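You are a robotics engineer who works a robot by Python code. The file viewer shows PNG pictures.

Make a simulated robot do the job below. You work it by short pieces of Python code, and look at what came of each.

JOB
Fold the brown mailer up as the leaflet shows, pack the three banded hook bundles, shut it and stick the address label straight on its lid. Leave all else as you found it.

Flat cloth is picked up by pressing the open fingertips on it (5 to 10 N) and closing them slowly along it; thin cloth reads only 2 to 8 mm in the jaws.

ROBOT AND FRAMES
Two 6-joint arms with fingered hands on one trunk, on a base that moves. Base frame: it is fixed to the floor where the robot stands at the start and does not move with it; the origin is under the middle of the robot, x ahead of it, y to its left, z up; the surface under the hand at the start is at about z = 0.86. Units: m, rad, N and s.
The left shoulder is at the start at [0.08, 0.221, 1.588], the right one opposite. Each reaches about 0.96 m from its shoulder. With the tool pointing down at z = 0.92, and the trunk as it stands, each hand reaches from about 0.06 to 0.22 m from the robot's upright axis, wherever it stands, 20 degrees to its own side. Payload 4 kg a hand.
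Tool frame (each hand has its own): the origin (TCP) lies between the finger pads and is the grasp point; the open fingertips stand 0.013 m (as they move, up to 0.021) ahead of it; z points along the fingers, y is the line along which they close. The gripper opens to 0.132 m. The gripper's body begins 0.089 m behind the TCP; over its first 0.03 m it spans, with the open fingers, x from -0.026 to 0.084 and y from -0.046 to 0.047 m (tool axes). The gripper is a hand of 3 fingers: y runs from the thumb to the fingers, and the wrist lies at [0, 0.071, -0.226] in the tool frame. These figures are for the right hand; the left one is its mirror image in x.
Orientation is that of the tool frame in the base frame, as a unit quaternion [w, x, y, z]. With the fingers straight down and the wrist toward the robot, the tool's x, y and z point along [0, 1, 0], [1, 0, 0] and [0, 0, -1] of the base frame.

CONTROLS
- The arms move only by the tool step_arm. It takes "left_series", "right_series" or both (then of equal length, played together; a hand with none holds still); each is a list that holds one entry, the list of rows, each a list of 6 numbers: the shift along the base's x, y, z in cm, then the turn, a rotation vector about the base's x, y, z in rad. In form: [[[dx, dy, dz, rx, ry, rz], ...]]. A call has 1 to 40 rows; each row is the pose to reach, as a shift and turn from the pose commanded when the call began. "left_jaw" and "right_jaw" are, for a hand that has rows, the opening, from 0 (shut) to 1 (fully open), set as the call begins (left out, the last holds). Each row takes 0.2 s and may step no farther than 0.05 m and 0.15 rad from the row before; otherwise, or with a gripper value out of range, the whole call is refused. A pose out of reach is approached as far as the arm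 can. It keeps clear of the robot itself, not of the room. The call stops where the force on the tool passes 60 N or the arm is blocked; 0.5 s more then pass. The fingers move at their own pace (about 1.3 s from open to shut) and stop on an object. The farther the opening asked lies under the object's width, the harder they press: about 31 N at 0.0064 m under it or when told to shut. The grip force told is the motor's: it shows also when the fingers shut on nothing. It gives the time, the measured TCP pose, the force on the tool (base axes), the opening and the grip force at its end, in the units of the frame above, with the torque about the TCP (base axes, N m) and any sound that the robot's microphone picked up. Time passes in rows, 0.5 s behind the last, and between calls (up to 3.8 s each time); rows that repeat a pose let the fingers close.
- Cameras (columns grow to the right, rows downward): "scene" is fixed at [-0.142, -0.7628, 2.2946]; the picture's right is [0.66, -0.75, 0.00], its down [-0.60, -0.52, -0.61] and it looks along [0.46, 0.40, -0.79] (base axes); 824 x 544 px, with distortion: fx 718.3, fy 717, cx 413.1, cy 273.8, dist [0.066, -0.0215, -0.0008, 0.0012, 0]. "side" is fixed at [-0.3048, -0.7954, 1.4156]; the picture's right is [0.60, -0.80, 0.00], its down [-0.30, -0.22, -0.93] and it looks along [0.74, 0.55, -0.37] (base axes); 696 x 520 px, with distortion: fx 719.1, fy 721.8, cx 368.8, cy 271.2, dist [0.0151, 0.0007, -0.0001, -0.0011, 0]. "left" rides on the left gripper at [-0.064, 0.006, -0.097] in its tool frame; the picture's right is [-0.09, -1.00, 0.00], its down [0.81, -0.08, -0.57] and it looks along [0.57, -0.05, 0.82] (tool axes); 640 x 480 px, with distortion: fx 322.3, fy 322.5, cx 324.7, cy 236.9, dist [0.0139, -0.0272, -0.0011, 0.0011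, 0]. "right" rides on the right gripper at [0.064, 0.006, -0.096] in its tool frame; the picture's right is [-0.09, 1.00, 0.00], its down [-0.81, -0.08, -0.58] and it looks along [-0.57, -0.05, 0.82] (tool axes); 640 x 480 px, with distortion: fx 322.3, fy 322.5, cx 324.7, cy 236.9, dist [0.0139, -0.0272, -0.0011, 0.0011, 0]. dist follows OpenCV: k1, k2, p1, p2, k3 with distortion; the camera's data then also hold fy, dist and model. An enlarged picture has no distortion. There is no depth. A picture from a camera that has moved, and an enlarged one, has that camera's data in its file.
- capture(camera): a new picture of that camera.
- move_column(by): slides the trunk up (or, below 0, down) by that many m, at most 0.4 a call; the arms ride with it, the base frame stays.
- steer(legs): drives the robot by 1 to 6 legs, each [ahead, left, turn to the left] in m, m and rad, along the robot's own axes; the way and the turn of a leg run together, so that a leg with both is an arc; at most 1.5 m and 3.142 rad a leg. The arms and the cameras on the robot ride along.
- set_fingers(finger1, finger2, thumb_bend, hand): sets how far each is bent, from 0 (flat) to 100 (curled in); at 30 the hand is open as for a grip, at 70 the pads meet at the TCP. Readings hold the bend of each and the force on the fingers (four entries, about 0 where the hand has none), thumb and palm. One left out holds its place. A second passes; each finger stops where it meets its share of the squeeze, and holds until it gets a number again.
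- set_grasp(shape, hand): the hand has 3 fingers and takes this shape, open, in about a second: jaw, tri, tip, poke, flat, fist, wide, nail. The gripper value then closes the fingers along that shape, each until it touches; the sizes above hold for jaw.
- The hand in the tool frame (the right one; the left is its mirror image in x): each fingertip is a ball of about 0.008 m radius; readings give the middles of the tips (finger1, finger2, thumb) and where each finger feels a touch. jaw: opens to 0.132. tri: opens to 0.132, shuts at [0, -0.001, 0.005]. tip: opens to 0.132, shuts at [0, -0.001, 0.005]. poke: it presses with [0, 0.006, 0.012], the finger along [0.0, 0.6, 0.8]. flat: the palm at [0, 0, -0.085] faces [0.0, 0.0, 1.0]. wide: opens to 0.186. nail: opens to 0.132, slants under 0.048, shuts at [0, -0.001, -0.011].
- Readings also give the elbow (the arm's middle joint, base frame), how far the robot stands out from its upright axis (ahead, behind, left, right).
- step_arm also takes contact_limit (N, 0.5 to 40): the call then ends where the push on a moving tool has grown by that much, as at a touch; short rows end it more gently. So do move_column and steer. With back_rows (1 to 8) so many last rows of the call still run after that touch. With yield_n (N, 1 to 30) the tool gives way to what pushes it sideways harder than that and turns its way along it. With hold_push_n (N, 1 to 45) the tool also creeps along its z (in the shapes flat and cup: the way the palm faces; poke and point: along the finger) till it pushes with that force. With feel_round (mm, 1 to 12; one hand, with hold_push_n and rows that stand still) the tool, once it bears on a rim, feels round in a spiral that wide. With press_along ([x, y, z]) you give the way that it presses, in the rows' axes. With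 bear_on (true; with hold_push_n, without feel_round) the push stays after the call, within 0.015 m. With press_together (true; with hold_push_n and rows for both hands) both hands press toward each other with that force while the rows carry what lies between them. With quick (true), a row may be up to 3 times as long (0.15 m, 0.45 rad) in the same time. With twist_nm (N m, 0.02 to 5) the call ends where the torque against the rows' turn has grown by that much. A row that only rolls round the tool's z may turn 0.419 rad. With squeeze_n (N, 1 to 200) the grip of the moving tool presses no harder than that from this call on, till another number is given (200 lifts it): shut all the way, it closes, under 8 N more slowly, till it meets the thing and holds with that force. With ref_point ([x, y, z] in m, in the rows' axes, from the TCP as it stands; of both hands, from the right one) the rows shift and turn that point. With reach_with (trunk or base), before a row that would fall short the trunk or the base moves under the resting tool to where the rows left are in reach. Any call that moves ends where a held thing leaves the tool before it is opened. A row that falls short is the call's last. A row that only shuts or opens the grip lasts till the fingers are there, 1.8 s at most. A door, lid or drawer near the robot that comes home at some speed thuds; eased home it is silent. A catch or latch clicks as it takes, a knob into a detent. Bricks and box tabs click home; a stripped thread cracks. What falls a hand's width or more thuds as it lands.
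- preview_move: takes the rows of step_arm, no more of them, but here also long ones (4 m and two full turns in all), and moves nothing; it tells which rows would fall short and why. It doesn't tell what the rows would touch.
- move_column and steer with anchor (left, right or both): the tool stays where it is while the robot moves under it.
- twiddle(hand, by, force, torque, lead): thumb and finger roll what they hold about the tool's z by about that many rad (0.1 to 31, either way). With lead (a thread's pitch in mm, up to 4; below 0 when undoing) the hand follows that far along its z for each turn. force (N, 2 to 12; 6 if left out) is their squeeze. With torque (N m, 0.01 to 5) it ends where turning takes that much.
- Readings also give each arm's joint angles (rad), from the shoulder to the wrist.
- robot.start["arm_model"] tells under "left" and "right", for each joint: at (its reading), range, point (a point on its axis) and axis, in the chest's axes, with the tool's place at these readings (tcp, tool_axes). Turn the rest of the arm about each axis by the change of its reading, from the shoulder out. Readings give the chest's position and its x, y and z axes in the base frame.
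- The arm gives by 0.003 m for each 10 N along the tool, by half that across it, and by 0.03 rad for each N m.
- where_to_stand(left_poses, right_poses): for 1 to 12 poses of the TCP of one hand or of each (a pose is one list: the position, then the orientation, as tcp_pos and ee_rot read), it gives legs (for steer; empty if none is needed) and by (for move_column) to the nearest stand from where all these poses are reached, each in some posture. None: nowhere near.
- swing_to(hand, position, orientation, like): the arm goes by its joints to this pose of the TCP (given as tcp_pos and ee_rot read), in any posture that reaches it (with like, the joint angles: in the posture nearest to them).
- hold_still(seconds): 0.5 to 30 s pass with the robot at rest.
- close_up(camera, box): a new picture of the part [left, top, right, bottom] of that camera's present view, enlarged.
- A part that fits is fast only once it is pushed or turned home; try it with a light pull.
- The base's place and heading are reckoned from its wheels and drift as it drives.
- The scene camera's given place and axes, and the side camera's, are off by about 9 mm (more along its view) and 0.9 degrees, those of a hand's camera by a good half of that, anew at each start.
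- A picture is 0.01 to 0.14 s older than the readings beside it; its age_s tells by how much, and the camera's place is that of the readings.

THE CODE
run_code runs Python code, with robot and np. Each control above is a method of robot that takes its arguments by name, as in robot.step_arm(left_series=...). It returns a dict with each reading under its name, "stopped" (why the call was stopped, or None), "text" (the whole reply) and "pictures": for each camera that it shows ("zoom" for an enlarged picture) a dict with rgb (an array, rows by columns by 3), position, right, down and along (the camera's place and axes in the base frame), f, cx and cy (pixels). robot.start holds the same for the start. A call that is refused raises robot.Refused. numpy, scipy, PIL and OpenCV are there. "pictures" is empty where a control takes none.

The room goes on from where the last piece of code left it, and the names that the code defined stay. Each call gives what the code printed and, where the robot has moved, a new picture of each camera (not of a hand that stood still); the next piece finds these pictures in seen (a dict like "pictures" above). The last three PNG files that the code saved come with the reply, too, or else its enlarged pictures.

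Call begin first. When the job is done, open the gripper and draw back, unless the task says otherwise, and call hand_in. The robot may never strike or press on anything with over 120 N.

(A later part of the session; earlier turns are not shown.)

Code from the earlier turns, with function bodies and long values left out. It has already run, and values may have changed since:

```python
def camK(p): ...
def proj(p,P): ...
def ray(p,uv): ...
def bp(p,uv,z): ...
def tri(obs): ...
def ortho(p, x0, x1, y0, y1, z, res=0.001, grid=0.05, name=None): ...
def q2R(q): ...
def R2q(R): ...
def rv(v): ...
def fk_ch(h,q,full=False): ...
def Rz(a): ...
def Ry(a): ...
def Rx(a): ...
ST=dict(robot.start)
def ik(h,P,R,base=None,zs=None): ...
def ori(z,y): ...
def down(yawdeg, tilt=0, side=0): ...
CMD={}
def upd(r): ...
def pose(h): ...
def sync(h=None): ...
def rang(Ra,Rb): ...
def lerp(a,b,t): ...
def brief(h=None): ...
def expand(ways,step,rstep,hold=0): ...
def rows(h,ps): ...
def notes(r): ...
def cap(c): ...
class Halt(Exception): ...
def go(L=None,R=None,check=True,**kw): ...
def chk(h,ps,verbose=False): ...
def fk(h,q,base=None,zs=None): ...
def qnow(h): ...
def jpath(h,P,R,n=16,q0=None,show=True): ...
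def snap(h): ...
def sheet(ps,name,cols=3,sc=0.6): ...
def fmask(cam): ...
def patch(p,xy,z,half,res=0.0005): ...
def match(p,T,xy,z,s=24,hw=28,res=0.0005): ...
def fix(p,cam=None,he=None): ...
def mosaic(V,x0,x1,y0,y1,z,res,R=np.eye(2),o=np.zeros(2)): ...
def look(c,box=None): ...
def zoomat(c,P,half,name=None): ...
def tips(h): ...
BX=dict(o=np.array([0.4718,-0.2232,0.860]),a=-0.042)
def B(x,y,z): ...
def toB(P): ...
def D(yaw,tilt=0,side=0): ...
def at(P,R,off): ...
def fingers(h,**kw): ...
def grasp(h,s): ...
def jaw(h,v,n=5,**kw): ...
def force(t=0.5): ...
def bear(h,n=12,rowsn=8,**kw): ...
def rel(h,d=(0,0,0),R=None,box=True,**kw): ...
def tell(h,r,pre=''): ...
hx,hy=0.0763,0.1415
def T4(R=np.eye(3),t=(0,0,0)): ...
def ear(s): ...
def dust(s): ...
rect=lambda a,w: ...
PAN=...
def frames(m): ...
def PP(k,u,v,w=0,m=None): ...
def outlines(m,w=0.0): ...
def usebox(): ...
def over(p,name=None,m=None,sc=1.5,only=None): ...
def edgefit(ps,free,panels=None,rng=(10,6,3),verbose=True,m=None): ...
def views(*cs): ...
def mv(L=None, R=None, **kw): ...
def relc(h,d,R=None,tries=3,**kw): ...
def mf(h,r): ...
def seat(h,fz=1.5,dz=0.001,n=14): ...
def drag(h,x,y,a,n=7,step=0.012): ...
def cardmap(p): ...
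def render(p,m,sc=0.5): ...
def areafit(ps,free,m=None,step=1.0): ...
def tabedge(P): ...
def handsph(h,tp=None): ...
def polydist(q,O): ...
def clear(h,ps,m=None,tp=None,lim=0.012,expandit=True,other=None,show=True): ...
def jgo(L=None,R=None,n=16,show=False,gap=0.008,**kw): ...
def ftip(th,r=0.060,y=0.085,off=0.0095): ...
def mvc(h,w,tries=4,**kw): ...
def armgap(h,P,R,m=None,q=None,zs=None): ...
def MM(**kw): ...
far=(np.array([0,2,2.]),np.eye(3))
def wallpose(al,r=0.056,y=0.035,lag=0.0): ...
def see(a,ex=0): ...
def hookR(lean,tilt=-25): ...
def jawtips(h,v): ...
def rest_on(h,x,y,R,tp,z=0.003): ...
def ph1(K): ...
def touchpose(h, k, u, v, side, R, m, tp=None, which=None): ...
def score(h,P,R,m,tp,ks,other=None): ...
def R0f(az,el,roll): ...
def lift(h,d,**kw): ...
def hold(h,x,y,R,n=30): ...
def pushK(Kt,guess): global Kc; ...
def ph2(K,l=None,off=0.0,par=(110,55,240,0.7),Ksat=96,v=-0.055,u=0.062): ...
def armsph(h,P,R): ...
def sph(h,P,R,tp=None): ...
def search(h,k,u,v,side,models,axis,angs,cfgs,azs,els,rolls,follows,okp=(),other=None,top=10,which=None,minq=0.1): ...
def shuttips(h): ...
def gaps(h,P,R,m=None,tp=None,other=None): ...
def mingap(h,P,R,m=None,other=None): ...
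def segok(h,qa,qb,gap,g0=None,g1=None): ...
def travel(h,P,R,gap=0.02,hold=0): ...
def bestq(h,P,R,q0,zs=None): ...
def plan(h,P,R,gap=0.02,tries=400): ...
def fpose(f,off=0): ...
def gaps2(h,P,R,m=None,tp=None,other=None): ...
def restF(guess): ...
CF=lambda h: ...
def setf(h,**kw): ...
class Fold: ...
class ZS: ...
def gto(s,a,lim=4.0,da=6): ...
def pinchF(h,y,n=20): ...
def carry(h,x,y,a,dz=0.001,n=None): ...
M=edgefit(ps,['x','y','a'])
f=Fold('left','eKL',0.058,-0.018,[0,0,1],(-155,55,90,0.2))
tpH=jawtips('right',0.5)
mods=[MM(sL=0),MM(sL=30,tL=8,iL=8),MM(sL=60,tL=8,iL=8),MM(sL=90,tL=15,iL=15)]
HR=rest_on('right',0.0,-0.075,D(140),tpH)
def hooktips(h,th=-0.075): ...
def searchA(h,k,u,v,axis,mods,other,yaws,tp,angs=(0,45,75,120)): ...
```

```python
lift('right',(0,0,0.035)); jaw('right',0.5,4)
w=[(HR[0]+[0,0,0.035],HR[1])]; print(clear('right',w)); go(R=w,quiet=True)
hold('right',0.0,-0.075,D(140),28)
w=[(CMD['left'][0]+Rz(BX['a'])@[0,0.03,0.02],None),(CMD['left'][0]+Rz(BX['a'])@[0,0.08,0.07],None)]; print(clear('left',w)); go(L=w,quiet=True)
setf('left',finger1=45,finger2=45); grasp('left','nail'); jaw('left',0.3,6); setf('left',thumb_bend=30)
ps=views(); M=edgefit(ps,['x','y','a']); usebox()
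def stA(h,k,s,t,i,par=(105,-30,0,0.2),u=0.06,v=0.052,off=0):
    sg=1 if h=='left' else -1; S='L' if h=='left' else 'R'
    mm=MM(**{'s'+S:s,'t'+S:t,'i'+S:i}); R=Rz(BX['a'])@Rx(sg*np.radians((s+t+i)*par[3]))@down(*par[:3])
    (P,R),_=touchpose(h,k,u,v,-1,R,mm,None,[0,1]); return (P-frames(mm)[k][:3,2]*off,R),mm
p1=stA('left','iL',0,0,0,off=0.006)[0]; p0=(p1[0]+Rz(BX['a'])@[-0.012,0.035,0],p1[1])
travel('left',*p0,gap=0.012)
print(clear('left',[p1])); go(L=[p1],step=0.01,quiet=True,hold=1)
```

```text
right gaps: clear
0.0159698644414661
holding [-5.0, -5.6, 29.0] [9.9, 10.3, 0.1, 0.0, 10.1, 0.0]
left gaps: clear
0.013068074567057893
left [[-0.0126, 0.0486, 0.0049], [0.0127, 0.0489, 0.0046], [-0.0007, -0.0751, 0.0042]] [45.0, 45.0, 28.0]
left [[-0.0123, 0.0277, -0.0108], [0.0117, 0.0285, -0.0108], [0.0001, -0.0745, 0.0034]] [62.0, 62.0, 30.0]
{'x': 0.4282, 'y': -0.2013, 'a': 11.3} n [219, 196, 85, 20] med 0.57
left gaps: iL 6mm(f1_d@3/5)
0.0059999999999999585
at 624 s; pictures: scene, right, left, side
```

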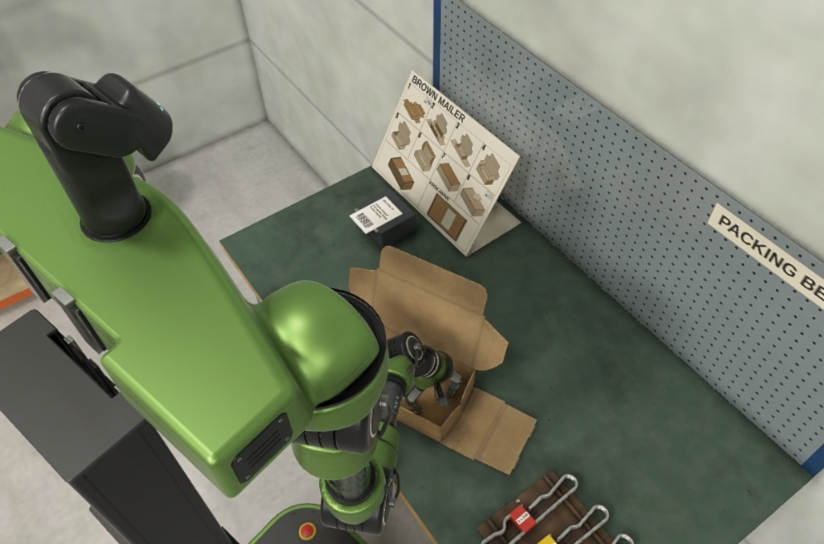

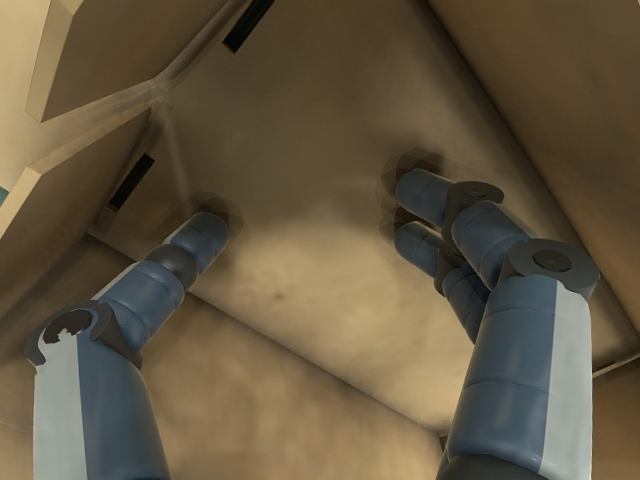

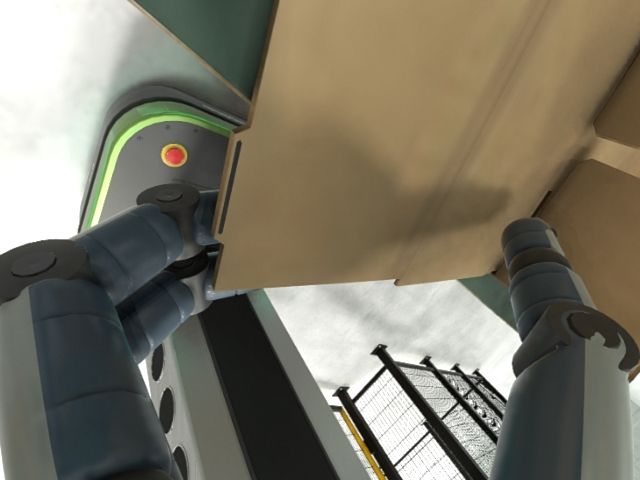

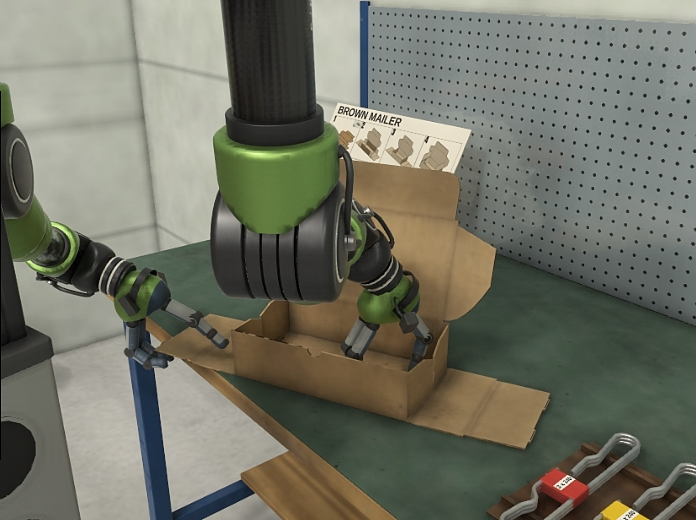

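```python
def runA(h,k,seq,par,**kw):
    W=[stA(h,k,*s[:3],par=par,u=s[3],v=s[4]) for s in seq]; ws=[w for w,_ in W]
    if not chk(h,ws): raise Halt('ik')
    clear(h,ws,m=[m for _,m in W],expandit=False,lim=0.006)
    r=mvc(h,ws,step=0.01,rstep=0.08,hold=2,**kw); print('F',mf(h,r),ST[h+'_finger forces'],(r['stopped'] or '')[:80],r.get('sound',''))
    return W[-1][1]
parL=(105,-30,0,0.2)
mm=runA('left','iL',[(4,1,1,0.06,0.052),(10,3,3,0.058,0.05),(20,5,5,0.055,0.042),(30,6,6,0.055,0.035),(40,7,7,0.055,0.03)],parL,contact_limit=5)
ps=views('side','left'); m=edgefit(ps,['sL','tL','iL'],m=mm,panels=['sL','tL','iL'],rng=(14,8,5,3)); over(ps[0],'a.png',m)
mm=runA('left','iL',[(s,7,7,0.055,0.03) for s in (50,60,70,80)],parL,contact_limit=5)
ps=views('side','left'); m=edgefit(ps,['sL','tL','iL'],m=mm,panels=['sL','tL','iL'],rng=(14,8,5,3)); over(ps[0],'b.png',m); over(ps[1],'c.png',m)
```

```text
left gaps: iL -0mm(f2_d@2/5), table -0mm(f1_d@0/5)
F [-0.6254  0.5945 -0.56  ] [0.1, 1.1, 0.0, 0.0, 0.0, 0.0]  
{'sL': 41.6, 'tL': 5.8, 'iL': 4.0} n [43, 35] med 0.95
left gaps: iL -0mm(f2_d@2/4)
F [ 0.0769  1.0453 -0.61  ] [0.1, 0.8, 0.0, 0.0, 0.0, 0.0]  
{'sL': 80.1, 'tL': -8.2, 'iL': 24.4} n [22, 12] med 0.25
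at 634 s; pictures: scene, left, side, a.png, b.png, c.png
```

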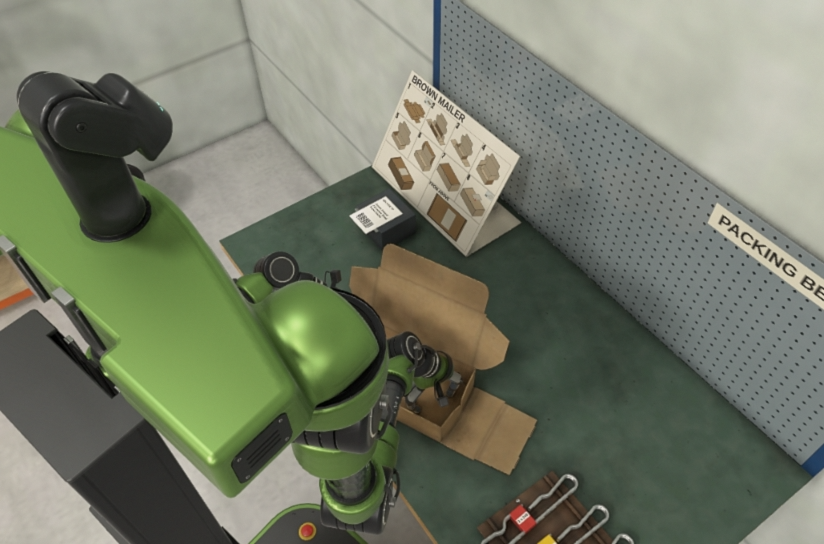

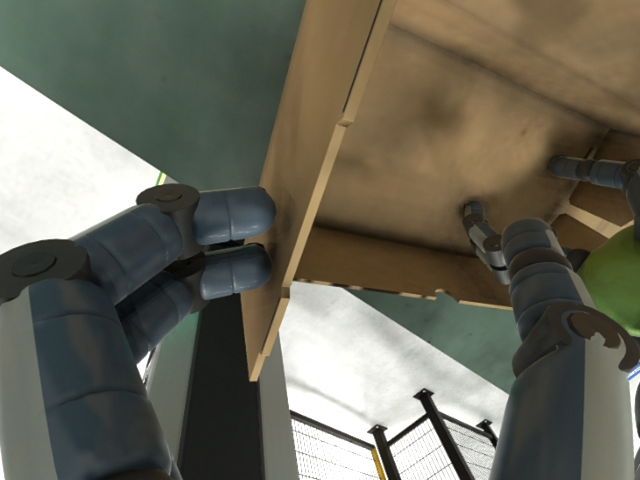

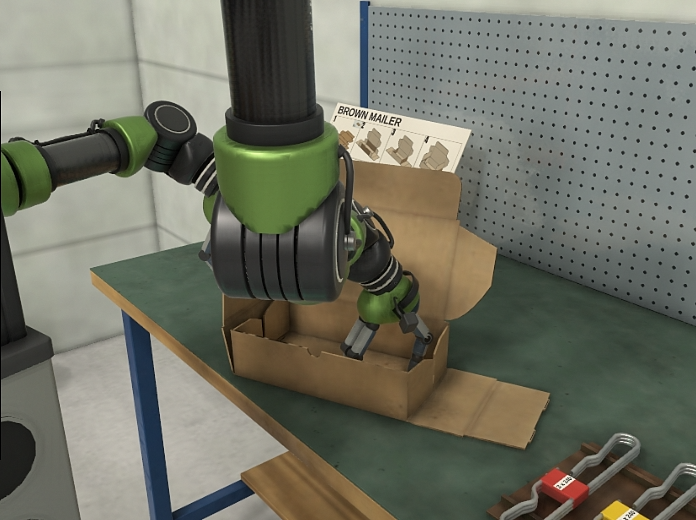

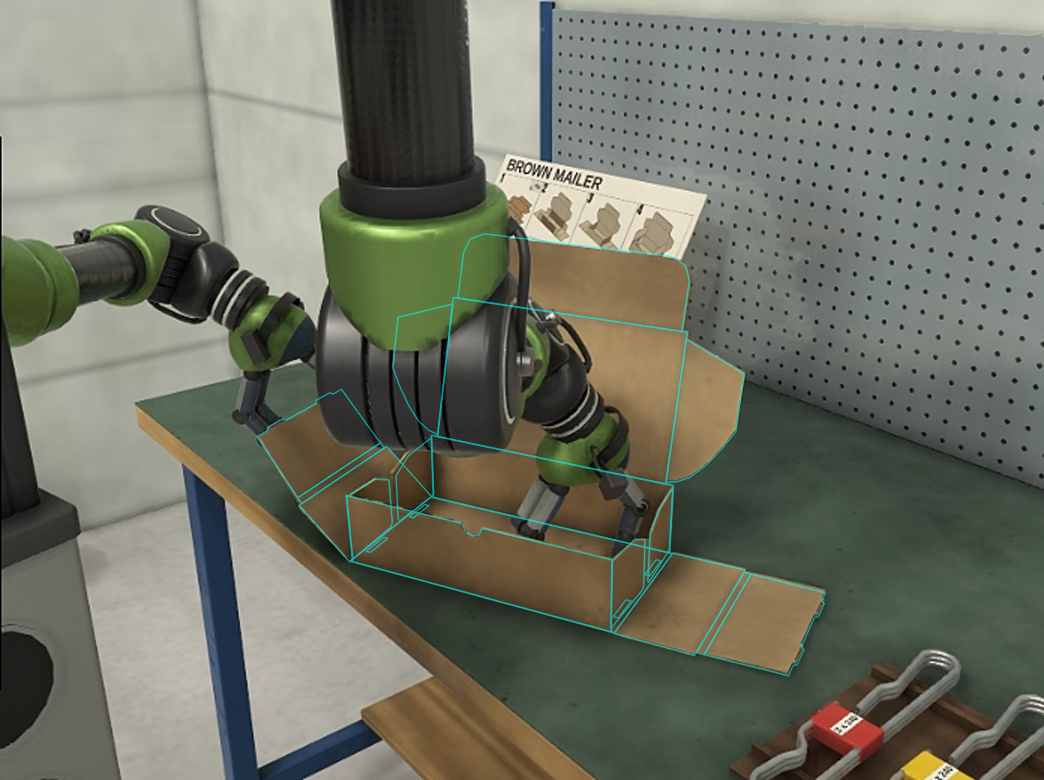

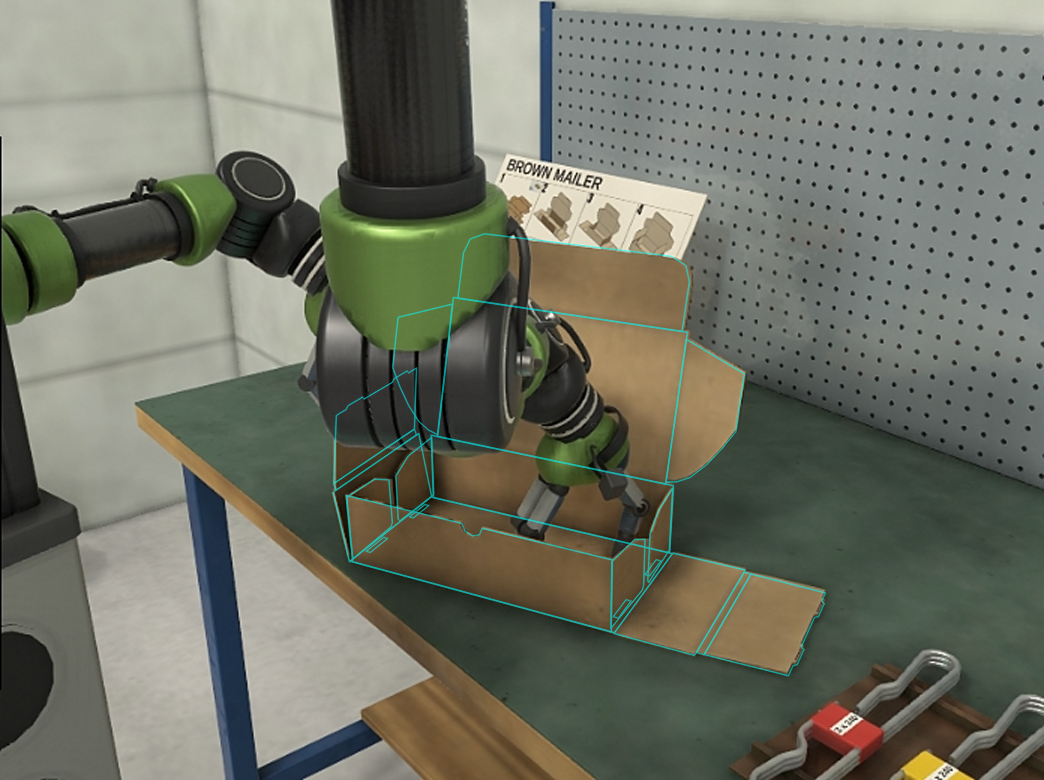

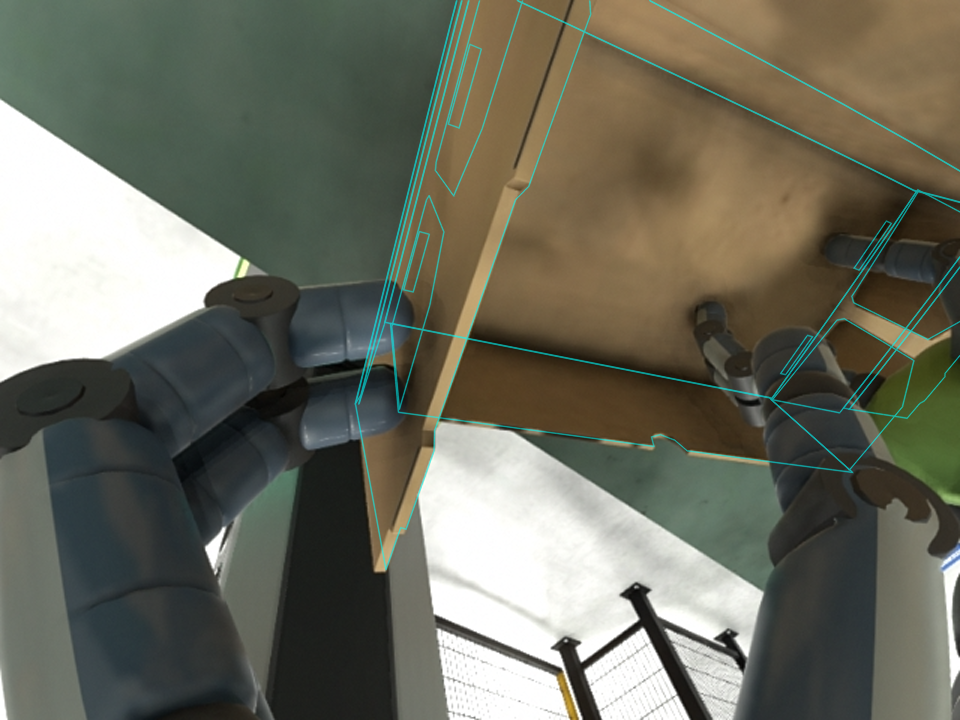

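```python
seq=[(86,8,8,0.055,0.03),(90,10,10,0.055,0.03),(90,16,16,0.055,0.03),(90,22,22,0.055,0.03)]
W=[stA('left','iL',*s[:3],par=parL,u=s[3],v=s[4]) for s in seq]; print(clear('left',[w for w,_ in W],m=[m for _,m in W],expandit=False,lim=0.01))
mm=runA('left','iL',seq,parL,contact_limit=4)
z=zoomat('side',B(0,0.14,0.06),0.13); over(z,'a.png',mm,sc=1.2)
mm=runA('left','iL',[(s,8,8,0.055,0.03) for s in (85,75,65,55,45,35)],parL)
ps=views('side','left'); m=areafit(ps,['sL','iL'],m=MM(sL=50,tL=5,iL=5),step=0.7); m=edgefit(ps,['sL','iL'],m=m,panels=['sL','tL','iL'],rng=(10,8,5,3)); over(ps[0],'b.png',m)
```

```text
left gaps: iL -0mm(f2_d@2/4), hand 14mm(body@3/4)
-2.0816681711721685e-17
left gaps: iL -0mm(f2_d@2/4), hand 14mm(body@3/4)
F [0.0893 2.6338 0.64  ] [0.0, 2.4, 0.0, 0.0, 0.0, 0.0]  
left gaps: iL -0mm(f2_d@4/6)
F [-0.0409  0.7119 -0.71  ] [0.1, 0.1, 0.0, 0.0, 0.0, 0.0]  
{'sL': 59.6, 'iL': 6.0} n [32, 45] med 0.48
at 641 s; pictures: scene, left, side, a.png, b.png
```

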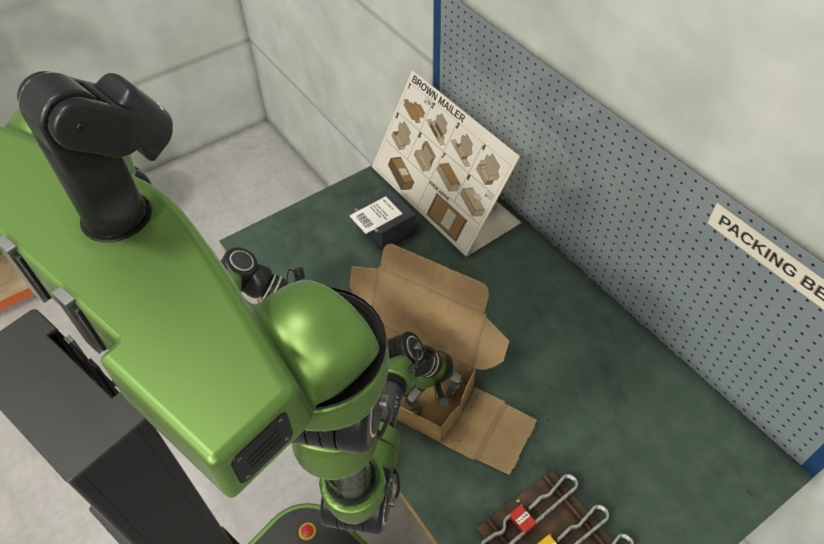

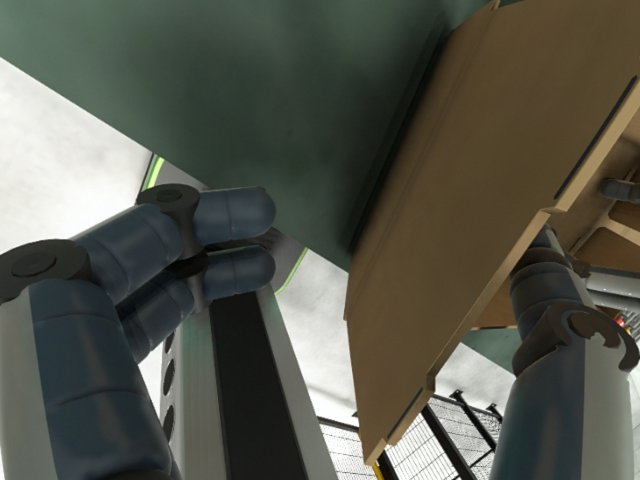

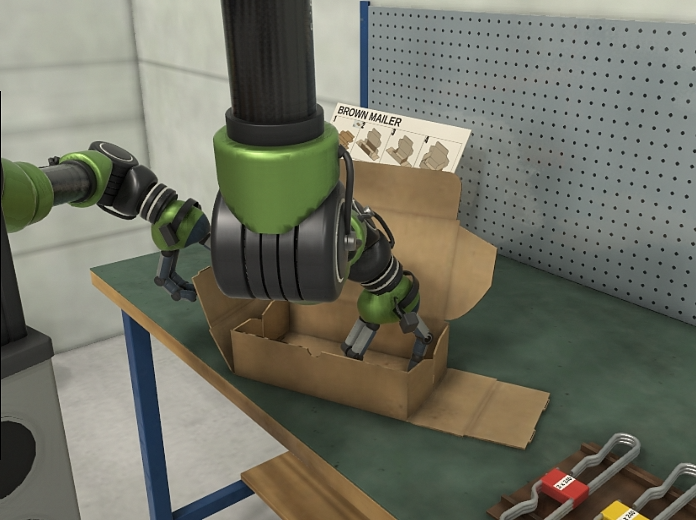

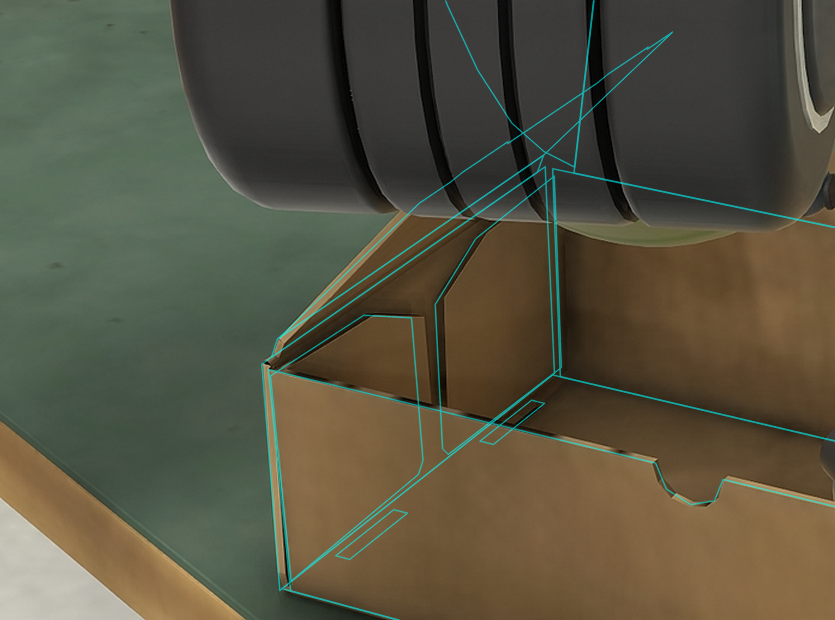

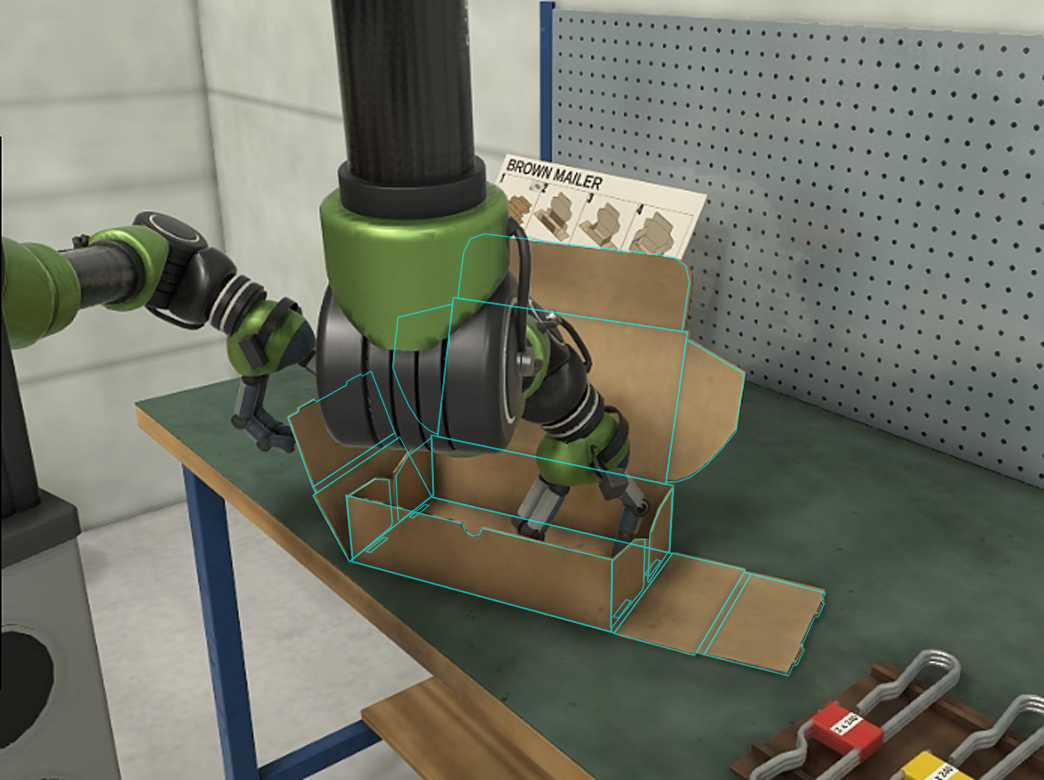

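```python
M=dict(m); M.update(eFL=93,eKL=94)
travel('left',B(-0.03,0.30,0.20),D(120,0),gap=0.012)
grasp('left','jaw'); jaw('left',0.35,5)
lift('right',(0,0,0.035))
travel('right',[0.46,-0.50,1.03],down(-100,-10),gap=0.012)
grasp('right','nail'); jaw('right',0.3,6); setf('right',thumb_bend=30)
ps=views(); M=edgefit(ps,['x','y','a']); usebox()
pinchF('left',0.035)
```

```text
right [[0.0122, 0.0276, -0.0106], [-0.0124, 0.0266, -0.0112], [-0.0001, -0.0746, 0.0032]] [62.0, 62.0, 29.0]
{'x': 0.4294, 'y': -0.2012, 'a': 11.0} n [210, 153, 67, 136] med 0.95
left gaps: clear
[9.9, 8.3, 0.1, 0.1, 17.9, 0.0] [0.1, 0.1, 0.6]
at 688 s; pictures: scene, right, left, side
```

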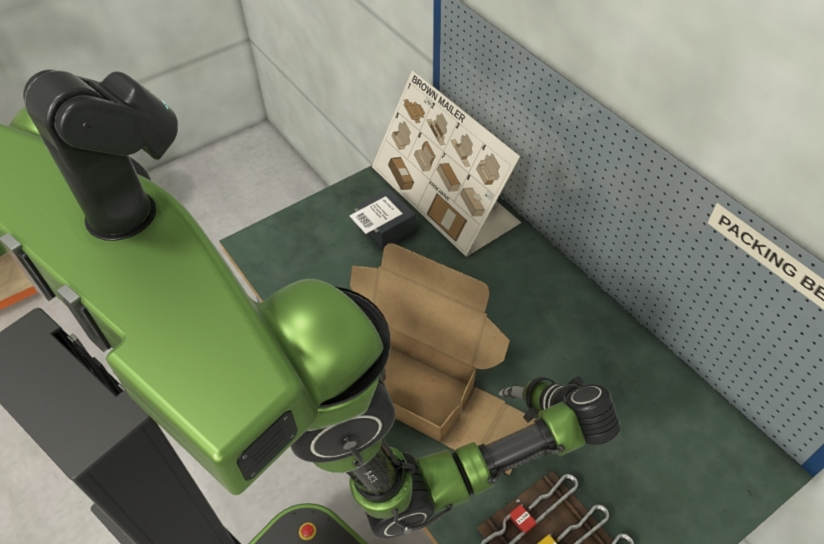

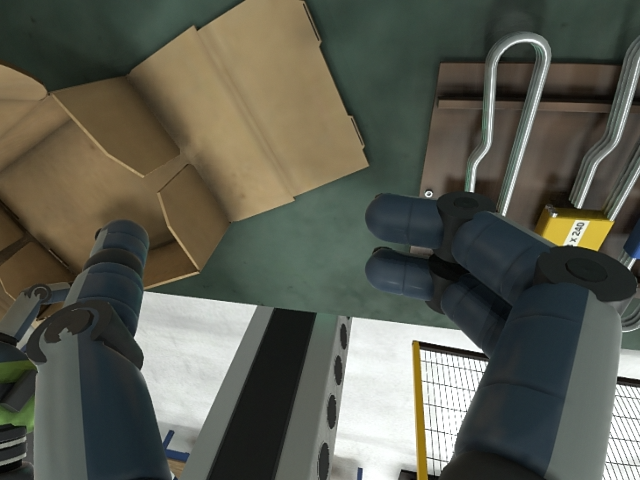

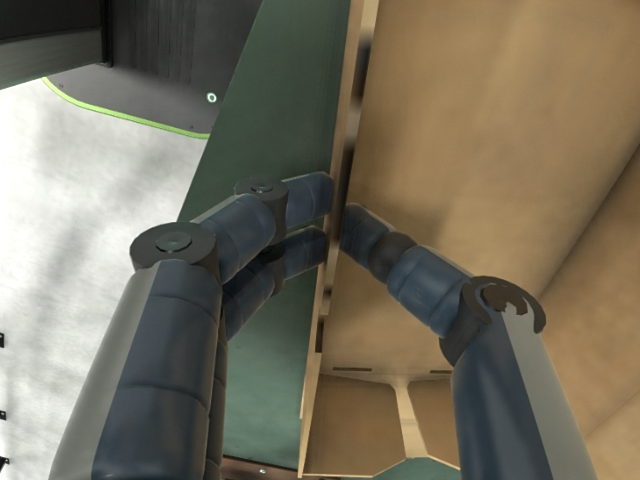

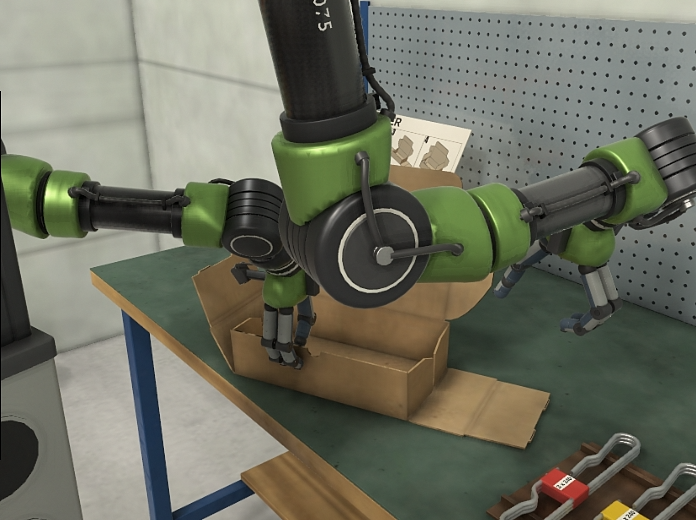

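```python
print(score('right',*CMD['right'],MM(x=0.425,y=-0.165,a=0),None,()))
carry('left',0.425,-0.165,-1)
P0,R0=CMD['left']; ax=Rz(BX['a'])@[0,1,0]; O=B(hx,0,0)
def tipb(a): Q=rv(ax*np.radians(a)); return (O+Q@(P0-O),Q@R0)
r=go(L=[tipb(a) for a in (3,6,9,12,14)],step=0.006,rstep=0.05,hold=2,quiet=True); print(mf('left',r))
ps=views(); Mflat=dict(M)
m=edgefit(ps,['x','y','a','z','ry','rx','sR'],m=MM(x=M['x']+0.002,z=0.018,ry=14),rng=(14,10,6,3)); over(ps[0],'a.png',m); over(ps[3],'b.png',m); Mt=m
```

```text
(np.float64(0.07268015099405012), 'dR:th_d')
[-0.0703  0.5889 -0.22  ]
{'x': 0.4275, 'y': -0.1666, 'a': -1.6, 'z': 0.0225, 'ry': 13.3, 'rx': 1.2, 'sR': 2.0} n [164, 154, 61, 96] med 0.63
at 693 s; pictures: scene, left, side, a.png, b.png
```

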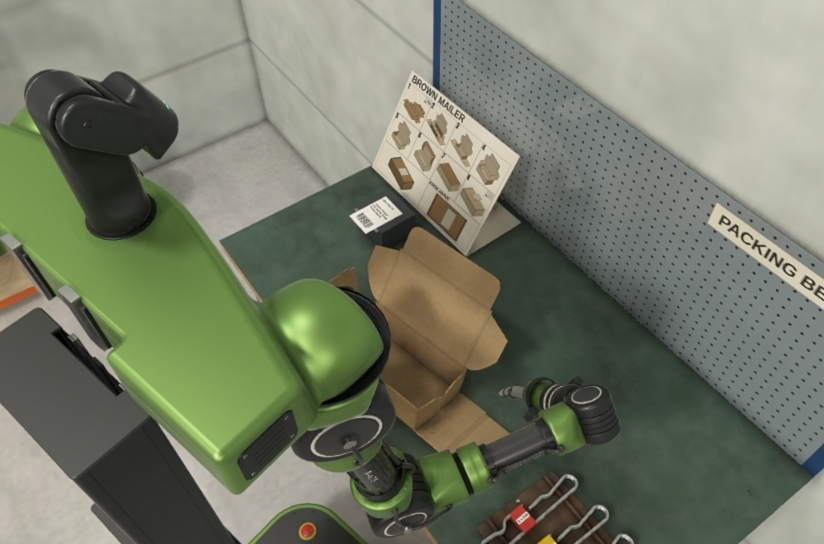

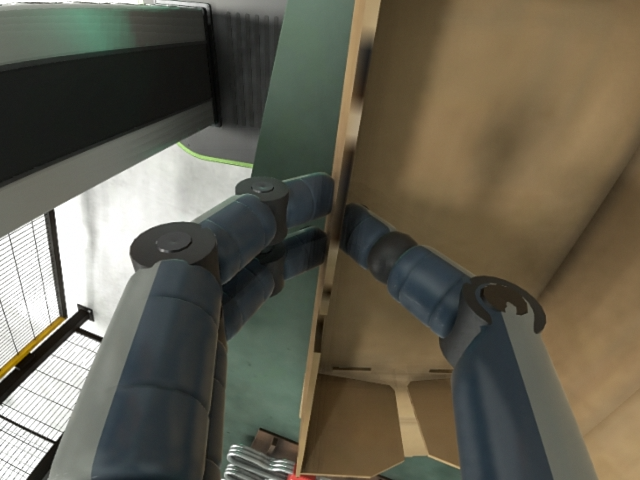

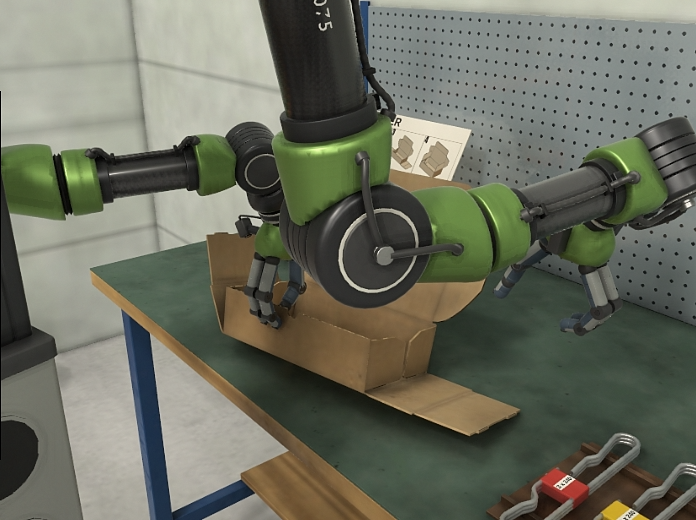

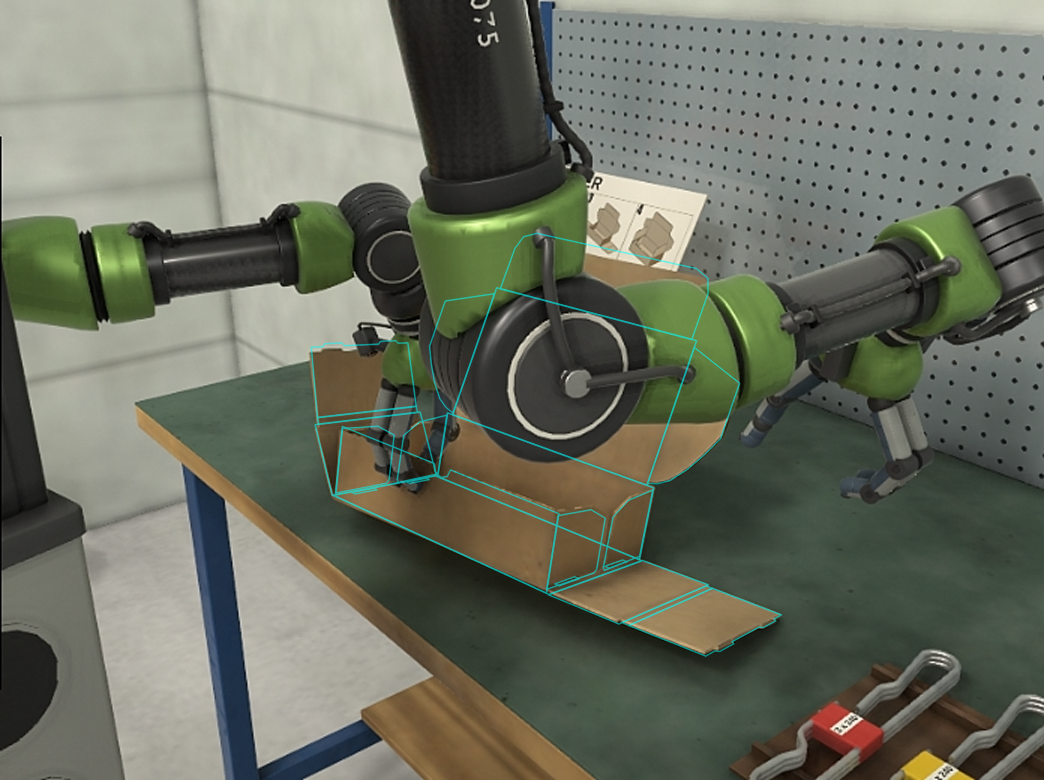

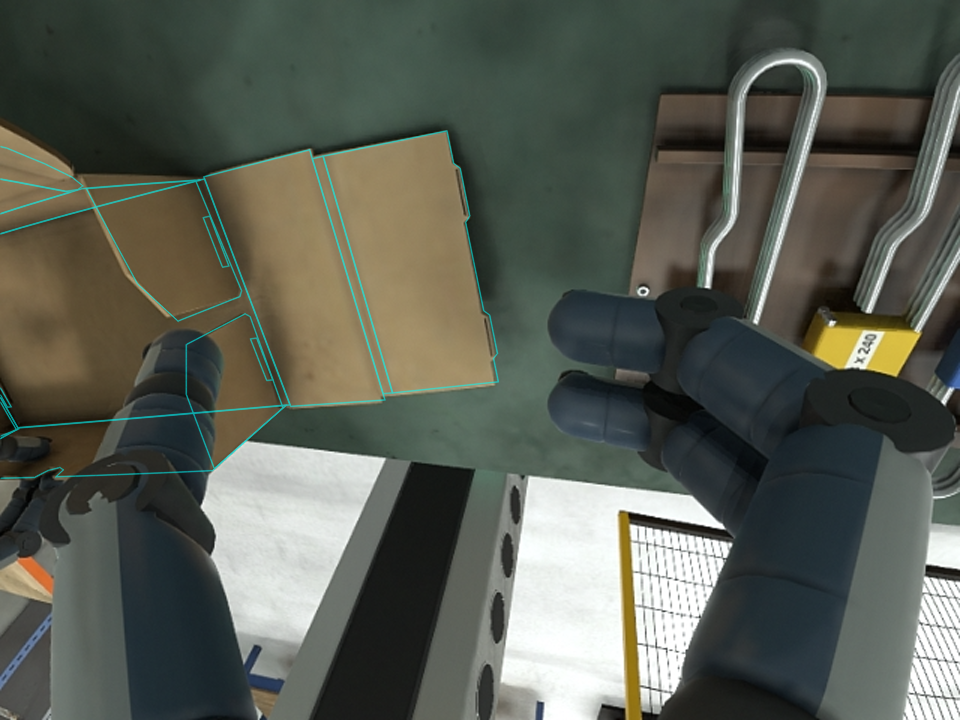

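```python
import inspect
views()
print(M); print(Mt)
for h in ('left','right'):
    print(h, pose(h))
```

```text
{'x': 0.425, 'y': -0.165, 'a': -1, 'z': 0, 'rx': 0, 'ry': 0, 'F': 88.3, 'K': np.float64(89.30214127417096), 'eFR': 87, 'eFL': 93, 'eKL': 94, 'eKR': 87, 'sL': np.float64(59.622854093472064), 'tL': 5, 'iL': np.float64(5.98843568959193), 'sR': 0.0, 'tR': 0.0, 'iR': 0.0, 'lid': np.float64(-15.932790688621575), 'tuck': np.float64(-1.2181452994000777), 'dL': 0.0, 'dR': np.float64(10.657602360904589)}
{'x': np.float64(0.4275353028850446), 'y': np.float64(-0.166590686802164), 'a': np.float64(-1.5555090594787584), 'z': np.float64(0.022492182896495367), 'rx': np.float64(1.2443579394322362), 'ry': np.float64(13.315018977875468), 'F': 88.3, 'K': np.float64(89.30214127417096), 'eFR': 87, 'eFL': 93, 'eKL': 94, 'eKR': 87, 'sL': np.float64(59.622854093472064), 'tL': 5, 'iL': np.float64(5.98843568959193), 'sR': np.float64(2.0069980079697896), 'tR': 0.0, 'iR': 0.0, 'lid': np.float64(-15.932790688621575), 'tuck': np.float64(-1.2181452994000777), 'dL': 0.0, 'dR': np.float64(10.657602360904589)}
left (array([ 0.3649, -0.1293,  0.9553]), array([[-0.0195, -0.9779, -0.2079],
       [-0.9998,  0.0171,  0.0132],
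       [-0.0093,  0.2082, -0.9781]]))
right (array([ 0.4599, -0.501 ,  1.0269]), array([[ 0.984 , -0.175 ,  0.0322],
       [-0.178 , -0.9672,  0.181 ],
       [-0.0005, -0.1839, -0.983 ]]))
at 693 s; pictures: none, as the robot has not moved
```

```python
print(PAN)
ps=views()
over(ps[0],'a.png',Mt); over(ps[1],'b.png',Mt); over(ps[3],'c.png',Mt)
```

```text
{'base': (None, (0, 0), 0, [(-0.0763, -0.1415), (0.0763, -0.1415), (0.0763, 0.1415), (-0.0763, 0.1415)]), 'F': ('base', (-0.0763, 0), 180, [(0, -0.1385), (0.0745, -0.1385), (0.0745, -0.0105), (0.067, -0.0075), (0.064, 0), (0.067, 0.0075), (0.0745, 0.0105), (0.0745, 0.1385), (0, 0.1385)]), 'K': ('base', (0.0763, 0), 0, [(0, -0.1385), (0.075, -0.1385), (0.075, 0.1385), (0, 0.1385)]), 'eFR': ('F', (0, 0.138), 90, [(0, -0.0035), (0.068, -0.0035), (0.071, -0.007), (0.071, -0.057), (0.047, -0.0695), (0, -0.0725)]), 'eFL': ('F', (0, -0.138), -90, [(0, 0.0035), (0.068, 0.0035), (0.071, 0.007), (0.071, 0.057), (0.047, 0.0695), (0, 0.0725)]), 'eKL': ('K', (0, 0.138), 90, [(0, -0.0035), (0.068, -0.0035), (0.071, -0.007), (0.071, -0.057), (0.047, -0.0695), (0, -0.0725)]), 'eKR': ('K', (0, -0.138), -90, [(0, 0.0035), (0.068, 0.0035), (0.071, 0.007), (0.071, 0.057), (0.047, 0.0695), (0, 0.0725)]), 'sL': ('base', (0, 0.1415), 90, [(0, -0.0775), (0.075, -0.0775), (0.075, 0.0775), (0, 0.0775)]), 'tL': ('sL', (0.075, 0), 0, [(0, -0.0728), (0.007, -0.0728), (0.007, 0.0728), (0, 0.0728)]), 'iL': ('tL', (0.007, 0), 0, [(0, -0.0728), (0.0727, -0.0705), (0.0727, -0.055), (0.0757, -0.052), (0.0757, -0.028), (0.0727, -0.025), (0.0727, 0.025), (0.0757, 0.028), (0.0757, 0.052), (0.0727, 0.055), (0.0727, 0.0705), (0, 0.0728)]), 'sR': ('base', (0, -0.1415), -90, [(0, -0.0775), (0.075, -0.0775), (0.075, 0.0775), (0, 0.0775)]), 'tR': ('sR', (0.075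, 0), 0, [(0, -0.0728), (0.007, -0.0728), (0.007, 0.0728), (0, 0.0728)]), 'iR': ('tR', (0.007, 0), 0, [(0, -0.0728), (0.0727, -0.0705), (0.0727, -0.055), (0.0757, -0.052), (0.0757, -0.028), (0.0727, -0.025), (0.0727, 0.025), (0.0757, 0.028), (0.0757, 0.052), (0.0727, 0.055), (0.0727, 0.0705), (0, 0.0728)]), 'lid': ('K', (0.075, 0), 0, [(0, -0.1305), (0.15, -0.1305), (0.15, 0.1305), (0, 0.1305)]), 'tuck': ('lid', (0.15, 0), 0, [(0, -0.125), (0.048, -0.125), (0.063, -0.119), (0.07, -0.103), (0.07, 0.103), (0.063, 0.119), (0.048, 0.125), (0, 0.125)]), 'dL': ('lid', (0, 0.1305), 90, [(0, -0.002), (0.012, -0.005), (0.025, -0.012), (0.04, -0.027), (0.054, -0.046), (0.0655, -0.065), (0.0655, -0.12), (0, -0.143)]), 'dR': ('lid', (0, -0.1305), -90, [(0, 0.002), (0.012, 0.005), (0.025, 0.012), (0.04, 0.027), (0.054, 0.046), (0.0655, 0.065), (0.0655, 0.12), (0, 0.143)])}
at 693 s; pictures: a.png, b.png, c.png
```

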